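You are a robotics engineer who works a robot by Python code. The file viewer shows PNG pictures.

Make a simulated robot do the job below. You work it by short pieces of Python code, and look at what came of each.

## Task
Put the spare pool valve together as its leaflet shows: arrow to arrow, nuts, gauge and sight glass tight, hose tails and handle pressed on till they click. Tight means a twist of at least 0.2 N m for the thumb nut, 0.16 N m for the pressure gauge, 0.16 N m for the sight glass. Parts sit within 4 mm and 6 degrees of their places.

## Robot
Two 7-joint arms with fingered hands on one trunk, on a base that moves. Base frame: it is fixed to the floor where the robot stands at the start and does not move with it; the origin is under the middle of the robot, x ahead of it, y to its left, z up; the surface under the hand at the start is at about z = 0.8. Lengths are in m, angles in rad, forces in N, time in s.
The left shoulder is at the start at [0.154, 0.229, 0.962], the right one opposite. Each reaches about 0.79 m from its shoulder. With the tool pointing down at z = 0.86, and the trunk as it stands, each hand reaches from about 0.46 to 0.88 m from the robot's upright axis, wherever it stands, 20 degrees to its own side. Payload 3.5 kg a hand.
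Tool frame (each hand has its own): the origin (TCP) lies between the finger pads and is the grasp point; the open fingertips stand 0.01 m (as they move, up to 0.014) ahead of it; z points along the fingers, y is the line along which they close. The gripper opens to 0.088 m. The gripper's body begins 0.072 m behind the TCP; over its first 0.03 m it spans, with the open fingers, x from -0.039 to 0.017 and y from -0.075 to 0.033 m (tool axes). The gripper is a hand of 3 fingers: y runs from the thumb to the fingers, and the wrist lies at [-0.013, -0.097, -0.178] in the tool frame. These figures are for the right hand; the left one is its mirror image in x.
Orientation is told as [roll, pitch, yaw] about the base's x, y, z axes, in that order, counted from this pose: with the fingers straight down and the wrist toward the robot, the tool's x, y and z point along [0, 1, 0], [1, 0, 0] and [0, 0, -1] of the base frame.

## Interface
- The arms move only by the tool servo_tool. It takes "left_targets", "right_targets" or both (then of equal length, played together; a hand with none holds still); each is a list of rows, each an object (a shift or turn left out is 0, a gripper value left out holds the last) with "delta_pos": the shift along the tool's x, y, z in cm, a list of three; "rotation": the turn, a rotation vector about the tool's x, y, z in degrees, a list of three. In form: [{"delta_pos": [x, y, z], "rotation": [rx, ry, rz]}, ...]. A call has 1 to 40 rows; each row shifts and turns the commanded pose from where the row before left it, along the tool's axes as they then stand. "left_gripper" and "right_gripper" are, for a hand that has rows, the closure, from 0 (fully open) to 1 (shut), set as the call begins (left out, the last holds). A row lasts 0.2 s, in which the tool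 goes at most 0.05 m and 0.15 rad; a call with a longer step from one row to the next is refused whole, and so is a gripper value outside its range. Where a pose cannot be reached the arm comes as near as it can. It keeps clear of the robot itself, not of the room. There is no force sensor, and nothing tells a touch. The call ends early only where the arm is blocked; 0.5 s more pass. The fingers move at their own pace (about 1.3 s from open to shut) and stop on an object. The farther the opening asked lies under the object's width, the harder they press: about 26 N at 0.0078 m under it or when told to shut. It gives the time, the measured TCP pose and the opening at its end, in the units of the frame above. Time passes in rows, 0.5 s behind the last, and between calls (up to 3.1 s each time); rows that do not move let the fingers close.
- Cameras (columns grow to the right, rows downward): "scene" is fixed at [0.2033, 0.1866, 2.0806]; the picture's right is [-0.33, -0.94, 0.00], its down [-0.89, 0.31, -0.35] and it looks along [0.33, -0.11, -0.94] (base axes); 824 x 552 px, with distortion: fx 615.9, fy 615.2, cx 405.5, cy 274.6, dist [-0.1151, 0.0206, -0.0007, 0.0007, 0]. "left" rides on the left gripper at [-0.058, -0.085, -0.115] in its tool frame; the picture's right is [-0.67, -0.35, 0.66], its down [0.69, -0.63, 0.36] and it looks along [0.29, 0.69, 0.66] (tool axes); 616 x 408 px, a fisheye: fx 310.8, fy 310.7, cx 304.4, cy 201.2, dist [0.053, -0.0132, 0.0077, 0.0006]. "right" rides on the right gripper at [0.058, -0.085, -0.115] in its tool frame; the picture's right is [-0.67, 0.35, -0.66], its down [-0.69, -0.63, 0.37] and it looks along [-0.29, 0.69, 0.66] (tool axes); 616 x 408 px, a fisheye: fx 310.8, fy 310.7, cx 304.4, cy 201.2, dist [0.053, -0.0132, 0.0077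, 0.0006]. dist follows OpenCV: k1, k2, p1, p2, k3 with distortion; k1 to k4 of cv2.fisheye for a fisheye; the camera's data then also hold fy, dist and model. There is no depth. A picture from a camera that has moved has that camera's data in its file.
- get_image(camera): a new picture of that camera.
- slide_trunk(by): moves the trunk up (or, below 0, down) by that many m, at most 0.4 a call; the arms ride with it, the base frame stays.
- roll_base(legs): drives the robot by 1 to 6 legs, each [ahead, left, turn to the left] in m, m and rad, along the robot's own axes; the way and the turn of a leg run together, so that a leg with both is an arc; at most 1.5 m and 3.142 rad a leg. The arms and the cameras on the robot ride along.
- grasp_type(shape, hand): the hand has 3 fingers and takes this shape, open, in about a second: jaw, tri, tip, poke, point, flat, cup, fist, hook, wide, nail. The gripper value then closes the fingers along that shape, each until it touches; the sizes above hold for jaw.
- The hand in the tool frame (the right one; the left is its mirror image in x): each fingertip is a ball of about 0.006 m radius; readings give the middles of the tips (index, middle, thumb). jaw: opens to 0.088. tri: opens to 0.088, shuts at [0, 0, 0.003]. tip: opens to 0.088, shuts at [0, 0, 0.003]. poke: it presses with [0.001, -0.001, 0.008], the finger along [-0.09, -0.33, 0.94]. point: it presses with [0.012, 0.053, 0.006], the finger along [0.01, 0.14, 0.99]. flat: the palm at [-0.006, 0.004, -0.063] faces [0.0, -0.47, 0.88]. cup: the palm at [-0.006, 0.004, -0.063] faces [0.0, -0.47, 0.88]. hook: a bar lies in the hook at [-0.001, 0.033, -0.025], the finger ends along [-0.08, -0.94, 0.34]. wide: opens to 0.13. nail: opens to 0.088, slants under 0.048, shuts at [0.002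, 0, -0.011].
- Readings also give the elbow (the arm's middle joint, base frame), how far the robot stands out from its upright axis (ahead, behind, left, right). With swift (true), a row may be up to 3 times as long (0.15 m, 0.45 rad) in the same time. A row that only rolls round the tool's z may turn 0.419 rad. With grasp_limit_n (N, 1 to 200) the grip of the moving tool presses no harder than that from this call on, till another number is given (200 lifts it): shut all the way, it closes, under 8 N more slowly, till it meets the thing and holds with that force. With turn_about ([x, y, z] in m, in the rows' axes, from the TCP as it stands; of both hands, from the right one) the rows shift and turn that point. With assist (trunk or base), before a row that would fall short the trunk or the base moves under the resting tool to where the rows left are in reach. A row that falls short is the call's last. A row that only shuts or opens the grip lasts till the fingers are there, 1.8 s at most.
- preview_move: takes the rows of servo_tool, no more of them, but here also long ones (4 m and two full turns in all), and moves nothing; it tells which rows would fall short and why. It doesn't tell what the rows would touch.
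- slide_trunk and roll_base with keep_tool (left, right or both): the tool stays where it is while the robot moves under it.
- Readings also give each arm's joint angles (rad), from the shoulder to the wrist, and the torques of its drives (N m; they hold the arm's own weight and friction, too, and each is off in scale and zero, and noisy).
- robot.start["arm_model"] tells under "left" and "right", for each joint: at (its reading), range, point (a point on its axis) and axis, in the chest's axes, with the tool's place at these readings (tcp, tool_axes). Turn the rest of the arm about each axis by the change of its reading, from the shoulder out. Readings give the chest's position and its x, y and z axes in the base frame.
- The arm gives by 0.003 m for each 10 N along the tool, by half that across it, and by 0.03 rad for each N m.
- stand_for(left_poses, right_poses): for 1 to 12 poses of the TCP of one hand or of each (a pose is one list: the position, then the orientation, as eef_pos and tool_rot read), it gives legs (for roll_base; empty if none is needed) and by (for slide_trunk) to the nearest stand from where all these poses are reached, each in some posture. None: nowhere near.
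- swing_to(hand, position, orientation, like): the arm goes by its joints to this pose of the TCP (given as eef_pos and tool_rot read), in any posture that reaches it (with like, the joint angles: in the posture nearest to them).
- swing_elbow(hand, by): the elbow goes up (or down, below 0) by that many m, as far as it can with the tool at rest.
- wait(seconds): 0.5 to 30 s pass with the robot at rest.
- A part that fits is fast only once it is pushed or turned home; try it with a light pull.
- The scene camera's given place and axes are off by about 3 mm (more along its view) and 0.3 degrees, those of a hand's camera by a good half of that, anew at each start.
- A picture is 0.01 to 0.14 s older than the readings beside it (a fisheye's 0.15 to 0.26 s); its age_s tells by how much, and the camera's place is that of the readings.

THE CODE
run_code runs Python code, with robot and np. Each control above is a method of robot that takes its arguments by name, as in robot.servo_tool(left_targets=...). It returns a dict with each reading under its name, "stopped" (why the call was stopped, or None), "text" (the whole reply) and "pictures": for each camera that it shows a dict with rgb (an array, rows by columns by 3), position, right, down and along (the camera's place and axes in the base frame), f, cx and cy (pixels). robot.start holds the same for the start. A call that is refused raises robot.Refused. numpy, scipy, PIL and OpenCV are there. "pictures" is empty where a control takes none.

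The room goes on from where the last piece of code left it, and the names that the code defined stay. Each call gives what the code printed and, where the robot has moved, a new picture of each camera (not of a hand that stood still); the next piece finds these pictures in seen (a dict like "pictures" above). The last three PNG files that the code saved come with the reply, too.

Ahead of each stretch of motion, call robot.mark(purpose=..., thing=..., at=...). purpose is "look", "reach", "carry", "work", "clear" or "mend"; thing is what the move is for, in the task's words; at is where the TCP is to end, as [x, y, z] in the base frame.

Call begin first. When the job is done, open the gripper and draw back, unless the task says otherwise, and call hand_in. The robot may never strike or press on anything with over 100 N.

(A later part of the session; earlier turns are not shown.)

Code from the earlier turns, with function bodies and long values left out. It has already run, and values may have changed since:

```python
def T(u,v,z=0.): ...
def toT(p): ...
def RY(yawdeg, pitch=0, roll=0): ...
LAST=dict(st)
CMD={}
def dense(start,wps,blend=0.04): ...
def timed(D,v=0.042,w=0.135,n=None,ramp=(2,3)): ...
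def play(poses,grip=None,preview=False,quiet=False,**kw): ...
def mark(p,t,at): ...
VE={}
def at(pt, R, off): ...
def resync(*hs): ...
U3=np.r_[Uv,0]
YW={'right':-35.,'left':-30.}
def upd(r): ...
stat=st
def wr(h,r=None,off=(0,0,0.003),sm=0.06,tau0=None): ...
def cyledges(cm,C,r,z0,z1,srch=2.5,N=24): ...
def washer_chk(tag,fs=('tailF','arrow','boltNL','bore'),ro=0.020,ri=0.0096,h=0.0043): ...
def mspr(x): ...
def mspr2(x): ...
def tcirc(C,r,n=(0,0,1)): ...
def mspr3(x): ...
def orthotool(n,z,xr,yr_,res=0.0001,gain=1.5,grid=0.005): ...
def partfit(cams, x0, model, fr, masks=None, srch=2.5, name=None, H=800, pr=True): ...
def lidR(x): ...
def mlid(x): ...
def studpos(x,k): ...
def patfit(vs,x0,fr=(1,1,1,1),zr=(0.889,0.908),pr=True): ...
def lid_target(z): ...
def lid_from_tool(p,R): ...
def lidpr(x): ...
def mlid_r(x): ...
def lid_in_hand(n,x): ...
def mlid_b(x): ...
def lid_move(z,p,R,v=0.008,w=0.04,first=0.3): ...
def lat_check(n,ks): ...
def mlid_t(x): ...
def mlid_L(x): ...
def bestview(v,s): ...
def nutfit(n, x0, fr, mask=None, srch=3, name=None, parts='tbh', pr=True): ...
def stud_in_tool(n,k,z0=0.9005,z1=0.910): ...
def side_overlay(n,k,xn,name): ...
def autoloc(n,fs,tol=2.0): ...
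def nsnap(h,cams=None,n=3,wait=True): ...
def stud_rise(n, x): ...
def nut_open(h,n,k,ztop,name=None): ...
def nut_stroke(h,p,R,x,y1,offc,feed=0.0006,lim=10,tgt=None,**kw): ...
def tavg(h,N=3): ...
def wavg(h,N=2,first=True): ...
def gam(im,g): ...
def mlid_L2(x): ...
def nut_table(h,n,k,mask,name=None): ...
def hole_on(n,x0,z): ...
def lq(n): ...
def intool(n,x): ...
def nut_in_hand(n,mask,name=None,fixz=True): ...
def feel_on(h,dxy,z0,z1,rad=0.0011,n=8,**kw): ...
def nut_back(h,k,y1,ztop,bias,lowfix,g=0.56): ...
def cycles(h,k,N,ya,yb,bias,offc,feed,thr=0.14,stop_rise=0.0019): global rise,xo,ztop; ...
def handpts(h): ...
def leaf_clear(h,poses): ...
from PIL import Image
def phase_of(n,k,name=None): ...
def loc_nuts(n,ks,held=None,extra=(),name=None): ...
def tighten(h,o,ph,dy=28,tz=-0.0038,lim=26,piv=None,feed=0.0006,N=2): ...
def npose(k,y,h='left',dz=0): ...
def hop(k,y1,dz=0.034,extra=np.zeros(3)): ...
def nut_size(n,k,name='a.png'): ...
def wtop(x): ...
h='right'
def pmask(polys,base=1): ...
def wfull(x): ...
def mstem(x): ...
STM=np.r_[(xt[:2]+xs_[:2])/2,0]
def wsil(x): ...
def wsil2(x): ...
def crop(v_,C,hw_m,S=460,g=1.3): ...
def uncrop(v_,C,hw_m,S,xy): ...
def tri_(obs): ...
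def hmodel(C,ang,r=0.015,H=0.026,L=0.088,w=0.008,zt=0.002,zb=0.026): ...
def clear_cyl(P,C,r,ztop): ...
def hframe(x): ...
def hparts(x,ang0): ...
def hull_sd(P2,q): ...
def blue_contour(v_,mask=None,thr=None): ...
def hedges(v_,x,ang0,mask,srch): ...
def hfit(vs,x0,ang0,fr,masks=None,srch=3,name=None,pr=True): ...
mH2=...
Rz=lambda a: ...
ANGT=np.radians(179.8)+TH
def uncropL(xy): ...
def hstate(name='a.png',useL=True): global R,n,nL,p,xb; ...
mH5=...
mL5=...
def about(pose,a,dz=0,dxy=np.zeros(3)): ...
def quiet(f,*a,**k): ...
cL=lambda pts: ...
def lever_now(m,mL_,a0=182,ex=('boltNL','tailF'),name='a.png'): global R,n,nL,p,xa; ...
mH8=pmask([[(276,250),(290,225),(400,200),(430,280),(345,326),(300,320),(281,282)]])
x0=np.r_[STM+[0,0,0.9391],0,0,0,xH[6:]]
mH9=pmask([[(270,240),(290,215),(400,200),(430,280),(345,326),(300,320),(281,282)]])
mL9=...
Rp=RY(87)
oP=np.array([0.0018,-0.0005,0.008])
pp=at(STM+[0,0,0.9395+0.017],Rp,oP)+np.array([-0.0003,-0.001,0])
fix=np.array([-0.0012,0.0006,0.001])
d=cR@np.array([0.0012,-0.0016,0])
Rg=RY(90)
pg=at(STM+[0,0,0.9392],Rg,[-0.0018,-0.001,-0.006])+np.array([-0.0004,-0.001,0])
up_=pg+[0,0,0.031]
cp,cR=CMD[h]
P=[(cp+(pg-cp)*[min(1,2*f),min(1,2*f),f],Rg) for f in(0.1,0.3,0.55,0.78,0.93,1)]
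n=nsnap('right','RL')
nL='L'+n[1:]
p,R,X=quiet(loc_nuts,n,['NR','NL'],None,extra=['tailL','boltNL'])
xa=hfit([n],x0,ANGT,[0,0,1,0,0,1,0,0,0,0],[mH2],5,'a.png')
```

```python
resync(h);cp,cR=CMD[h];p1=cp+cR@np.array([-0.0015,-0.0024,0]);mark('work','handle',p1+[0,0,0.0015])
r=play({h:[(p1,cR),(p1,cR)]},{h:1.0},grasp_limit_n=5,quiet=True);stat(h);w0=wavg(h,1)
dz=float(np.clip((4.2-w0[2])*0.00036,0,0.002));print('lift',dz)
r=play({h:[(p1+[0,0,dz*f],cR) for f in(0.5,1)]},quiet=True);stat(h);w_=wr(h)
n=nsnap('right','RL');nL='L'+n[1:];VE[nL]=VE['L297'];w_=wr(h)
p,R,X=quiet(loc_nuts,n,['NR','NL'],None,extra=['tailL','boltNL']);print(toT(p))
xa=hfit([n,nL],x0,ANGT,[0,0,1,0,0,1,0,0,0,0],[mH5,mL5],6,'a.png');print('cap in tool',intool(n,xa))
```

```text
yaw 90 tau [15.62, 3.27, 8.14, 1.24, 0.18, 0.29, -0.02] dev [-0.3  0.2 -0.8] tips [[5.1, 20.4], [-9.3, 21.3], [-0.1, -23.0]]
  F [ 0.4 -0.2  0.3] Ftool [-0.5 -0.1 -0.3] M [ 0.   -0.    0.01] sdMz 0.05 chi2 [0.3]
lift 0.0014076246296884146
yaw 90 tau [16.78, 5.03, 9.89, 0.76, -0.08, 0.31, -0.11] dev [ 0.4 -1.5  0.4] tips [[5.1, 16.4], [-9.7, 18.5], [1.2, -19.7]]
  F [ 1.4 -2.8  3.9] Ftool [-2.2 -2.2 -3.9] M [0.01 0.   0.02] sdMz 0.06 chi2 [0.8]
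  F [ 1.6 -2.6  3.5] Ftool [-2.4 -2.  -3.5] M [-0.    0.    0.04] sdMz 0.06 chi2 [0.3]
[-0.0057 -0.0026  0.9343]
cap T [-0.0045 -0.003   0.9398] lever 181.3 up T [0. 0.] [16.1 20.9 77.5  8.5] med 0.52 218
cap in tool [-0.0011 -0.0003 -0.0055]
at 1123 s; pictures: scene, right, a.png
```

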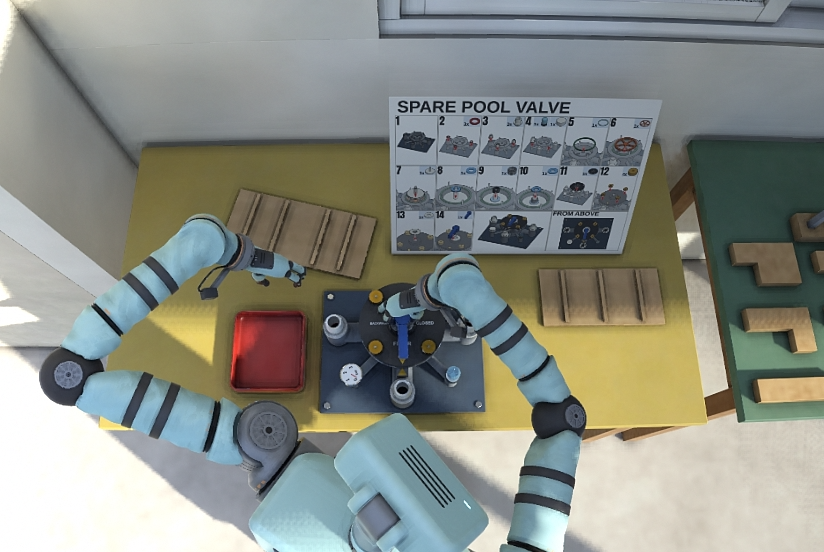

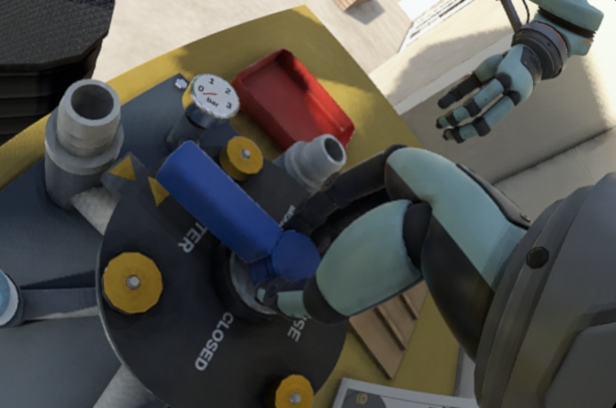

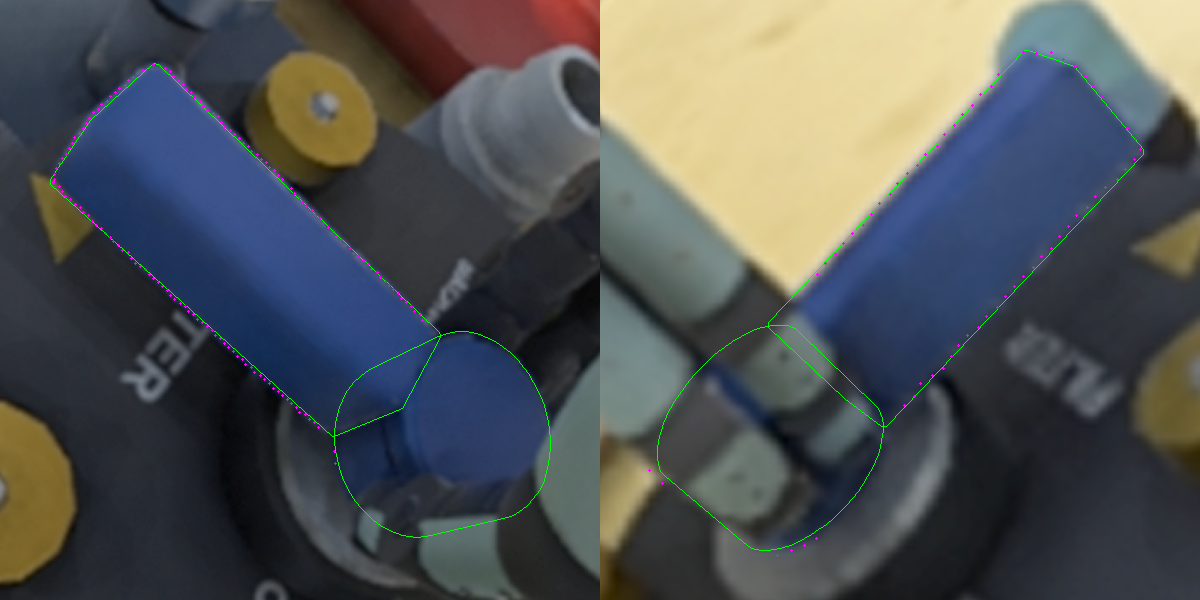

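```python
cp,cR=CMD[h];d=np.array([-0.0005,0.0009,0.0006])
r=play({h:[(cp+d*f,cR) for f in(0.5,1)]},quiet=True);stat(h);w_=wr(h)
n=nsnap('right','RL');nL='L'+n[1:];VE[nL]=VE['L297'];w_=wr(h)
p,R,X=quiet(loc_nuts,n,['NR','NL'],None,extra=['tailL','boltNL']);print(toT(p))
xa=hfit([n,nL],x0,ANGT,[0,0,1,0,0,1,0,0,0,0],[mH5,mL5],6,'a.png');print('cap in tool',intool(n,xa))
```

```text
yaw 90 tau [17.68, 4.63, 11.0, 1.5, 0.25, 0.81, -0.03] dev [ 1.  -0.4  0.5] tips [[5.1, 16.4], [-9.7, 18.5], [1.2, -19.7]]
  F [ 1.9 -1.4  6.7] Ftool [-2.2 -0.7 -6.7] M [ 0.   -0.   -0.04] sdMz 0.05 chi2 [1.1]
  F [ 1.2 -0.9  7.2] Ftool [-1.5 -0.5 -7.2] M [-0.  0. -0.] sdMz 0.06 chi2 [2.8]
[-0.0057 -0.0022  0.9348]
cap T [-0.0045 -0.003   0.9398] lever 181.3 up T [0. 0.] [16.1 20.9 77.5  8.5] med 0.37 216
cap in tool [-0.0012 -0.0008 -0.005 ]
at 1124 s; pictures: scene, a.png
```

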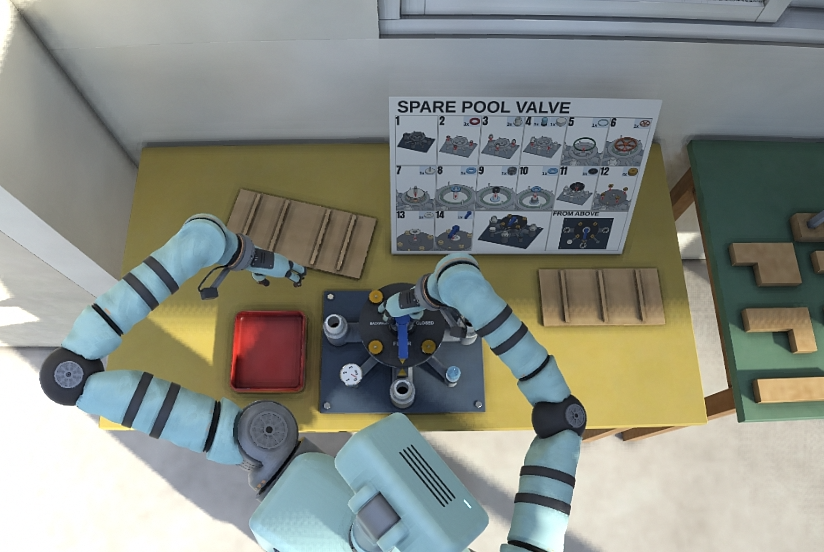

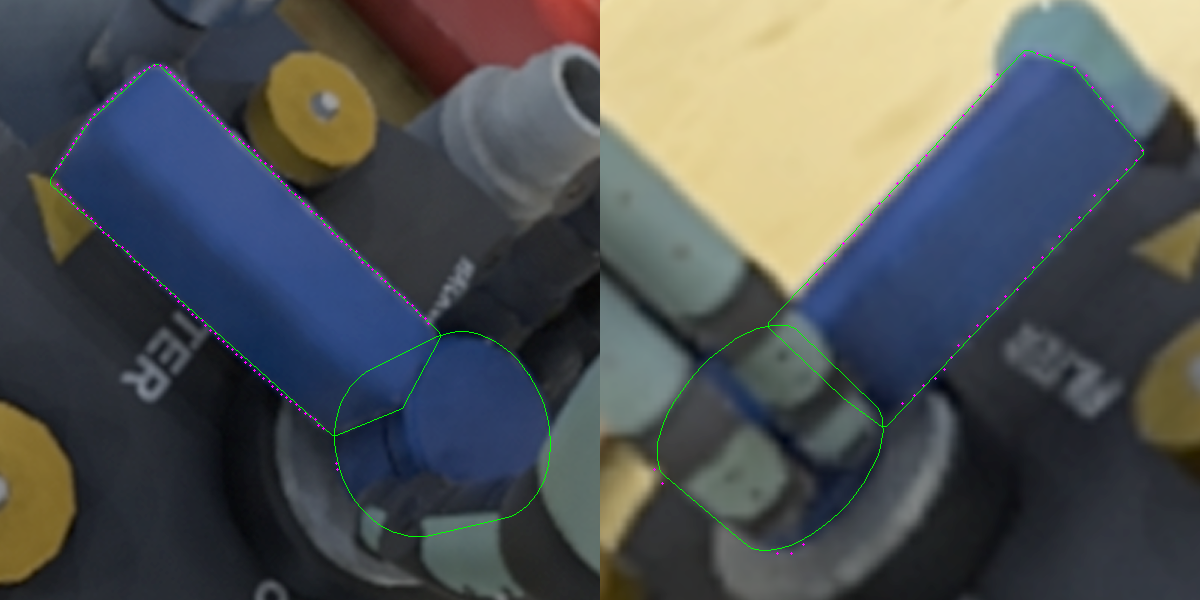

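```python
w_=wavg(h,1,first=False)
if w_[2]>4:
    cp,cR=CMD[h];pe=T(-0.11,-0.25,1.0)
    P=[(cp-[0,0,0.0015],cR),(cp-[0,0,0.0015],cR)]+timed(dense((cp-[0,0,0.0015],cR),[(cp+[0,0,0.055],cR),(pe,RY(50))],0.025),0.035,0.12,None,(2,4))
    mark('clear','handle',pe);r=play({h:P},{h:0.2},grasp_limit_n=200);YW[h]=50
    n=nsnap('right','RLS');nL='L'+n[1:];nS='S'+n[1:]
    Image.fromarray(np.hstack([crop(nS,STM+[0,0,0.9]-0.03*U3,0.21,750,1.2),crop(n,STM+[0,0,0.89]-0.04*U3,0.17,750,1.3)])).save('b.png')
```

```text
F [ 1.4 -0.7  6.6] Ftool [-1.5 -0.3 -6.6] M [ 0.    0.   -0.01] sdMz 0.05 chi2 [4.]
t 1128.0 stopped None
right p [ 0.3429 -0.1227  1.0001] T [-0.1105 -0.2525] rpyT [-0.1 -0.1 50. ] dev mm [-1.3 -2.2  0.1] deg [ 0.01 -0.13 -0.02] w 0.0731
   q [ 1.475  1.049 -0.726  1.888  2.307 -1.595  0.192] elb [0.0015, -0.2196, 1.0743] tau [13.87, 4.47, 8.48, -0.52, 0.09, 0.21, 0.0]
at 1128 s; pictures: scene, right, b.png
```

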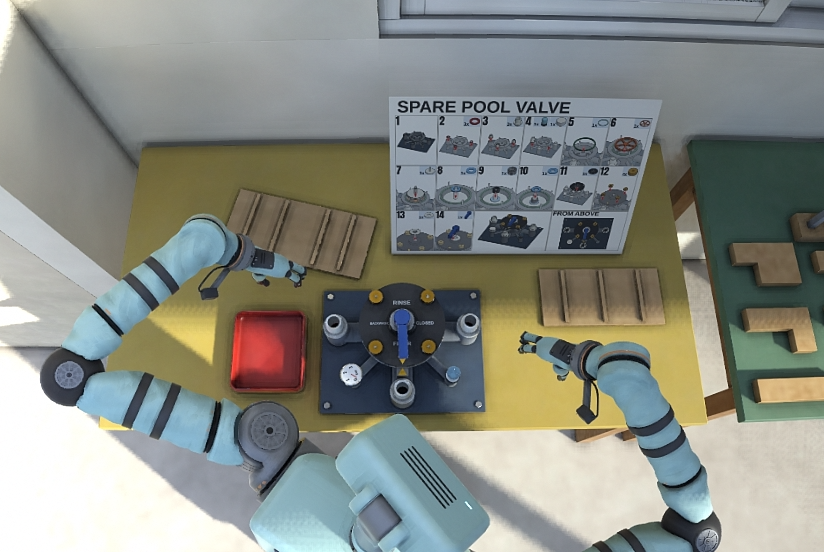

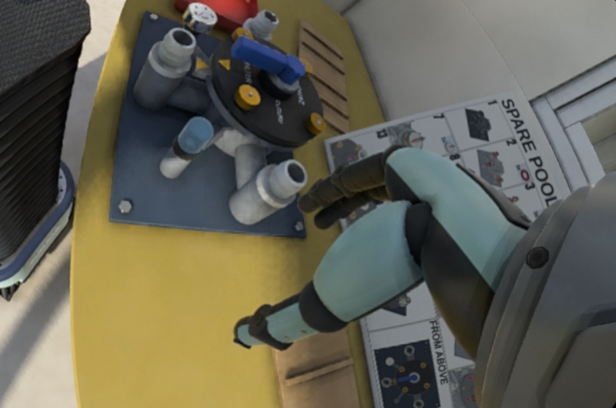

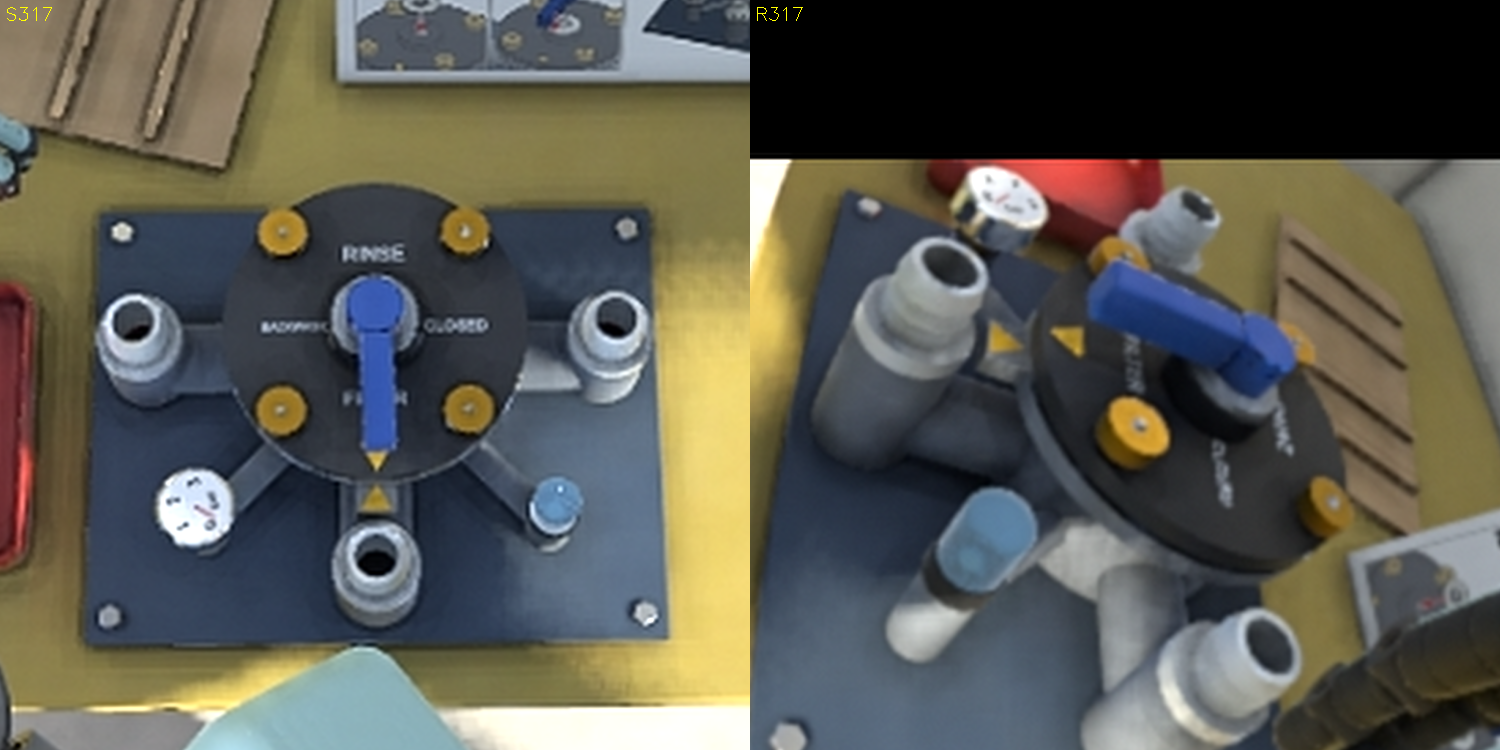

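```python
from PIL import Image
import numpy as np
outs={}
for cam in ("scene","right","left"):
    r=robot.get_image(camera=cam)
    p=r["pictures"][cam]
    outs[cam]=p
    im=Image.fromarray(np.asarray(p["rgb"]).astype(np.uint8))
    im=im.resize((im.width*2,im.height*2),Image.LANCZOS)
    im.save(f"final_{cam}.png")
print(r["text"][:1500])
```

```text
taken
at 1128 s; pictures: final_scene.png, final_right.png, final_left.png
```

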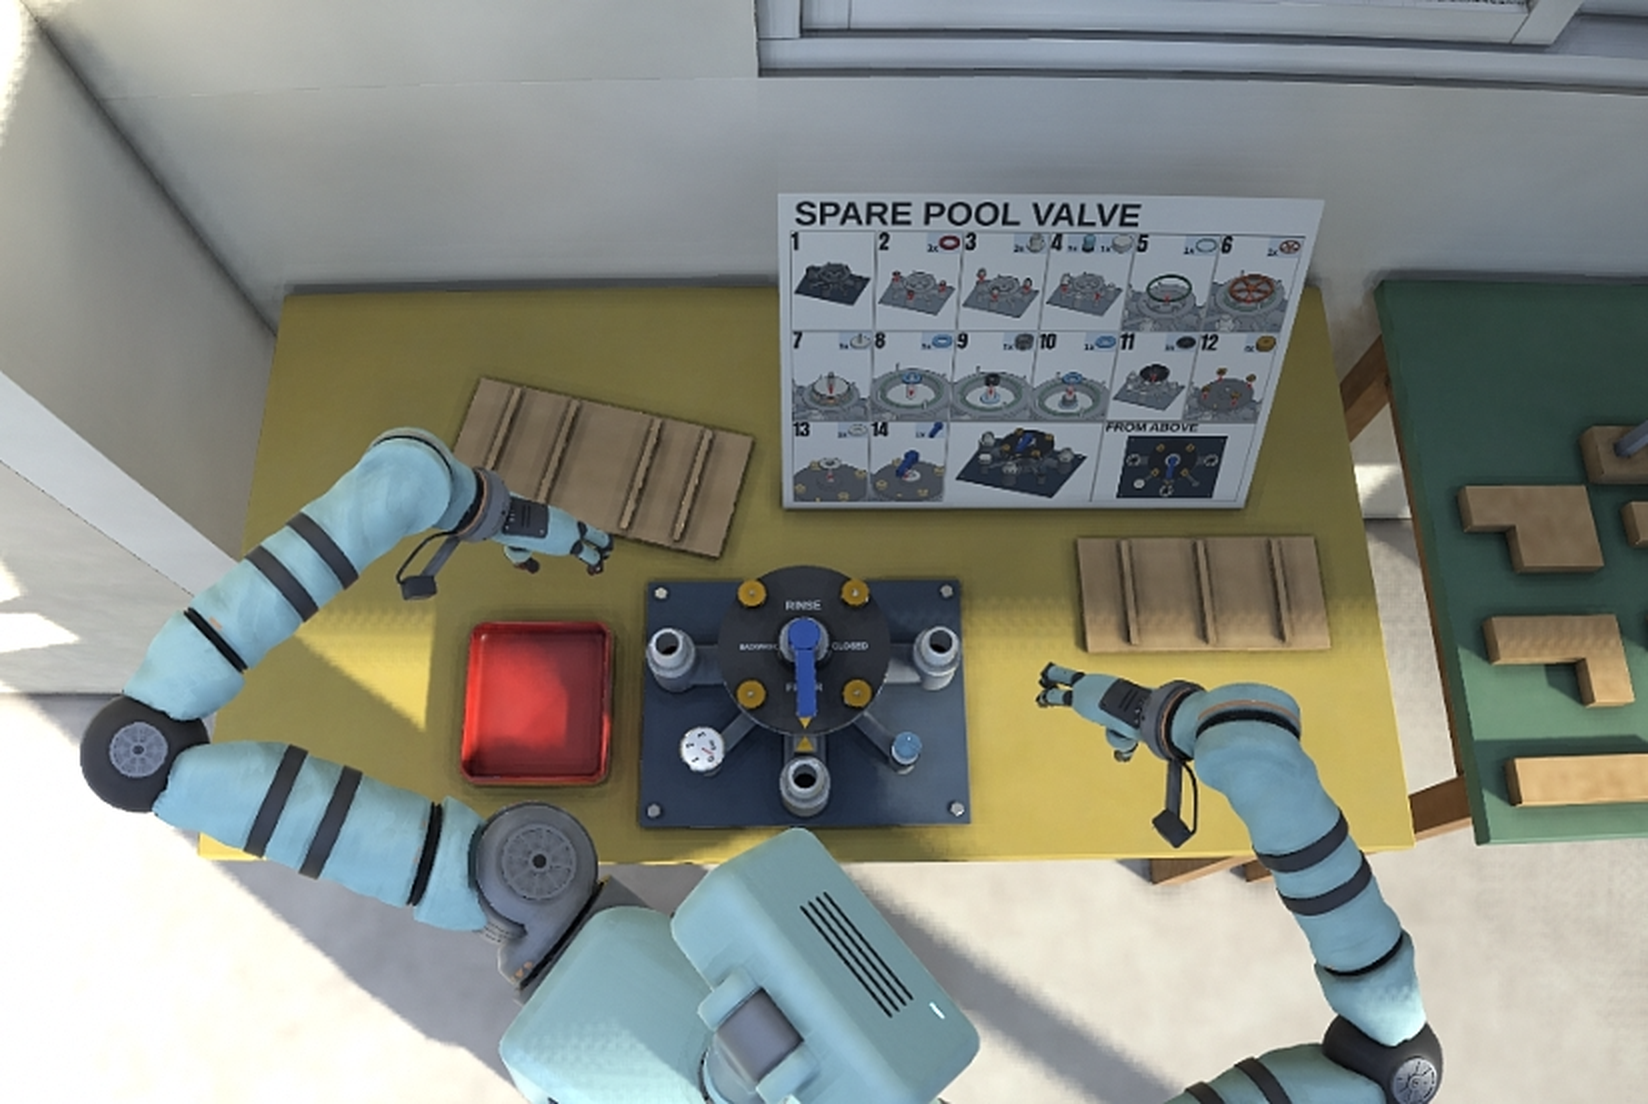

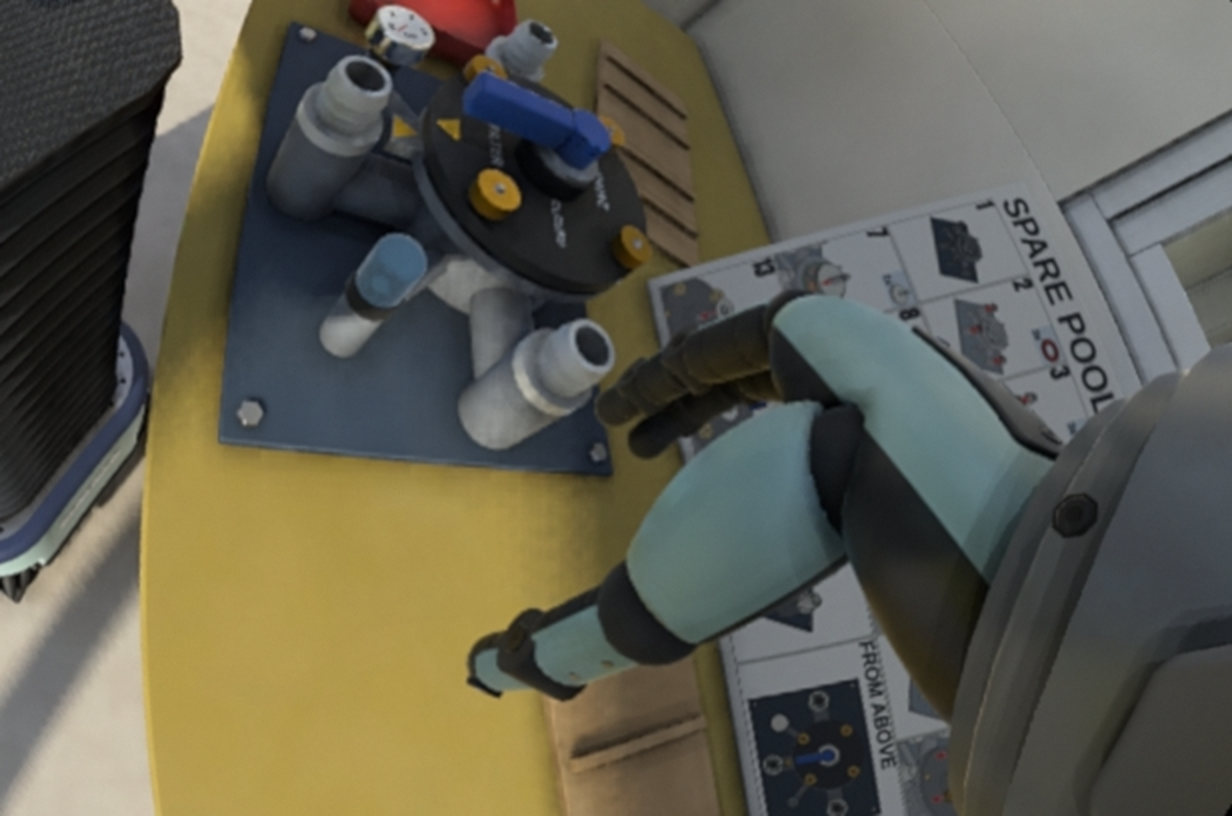

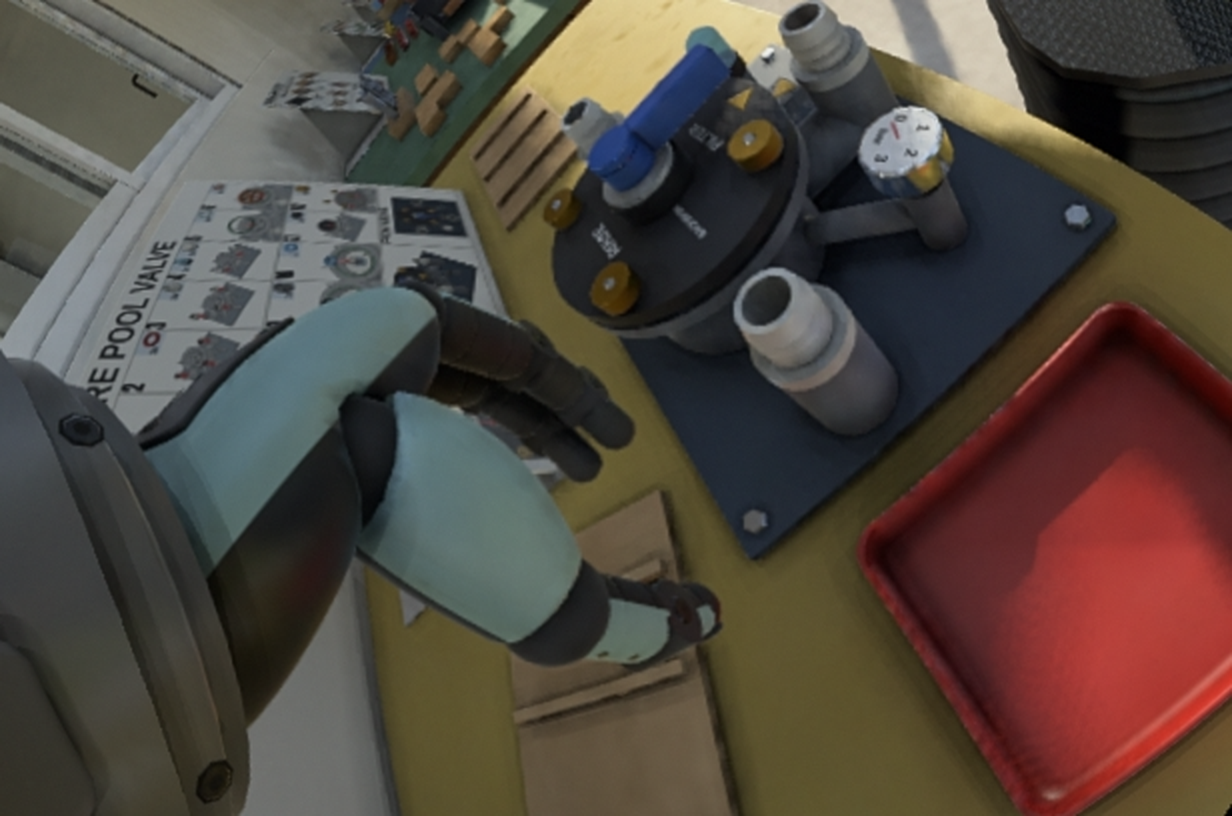

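Request:
hand_in()

```text
Handed in.
```

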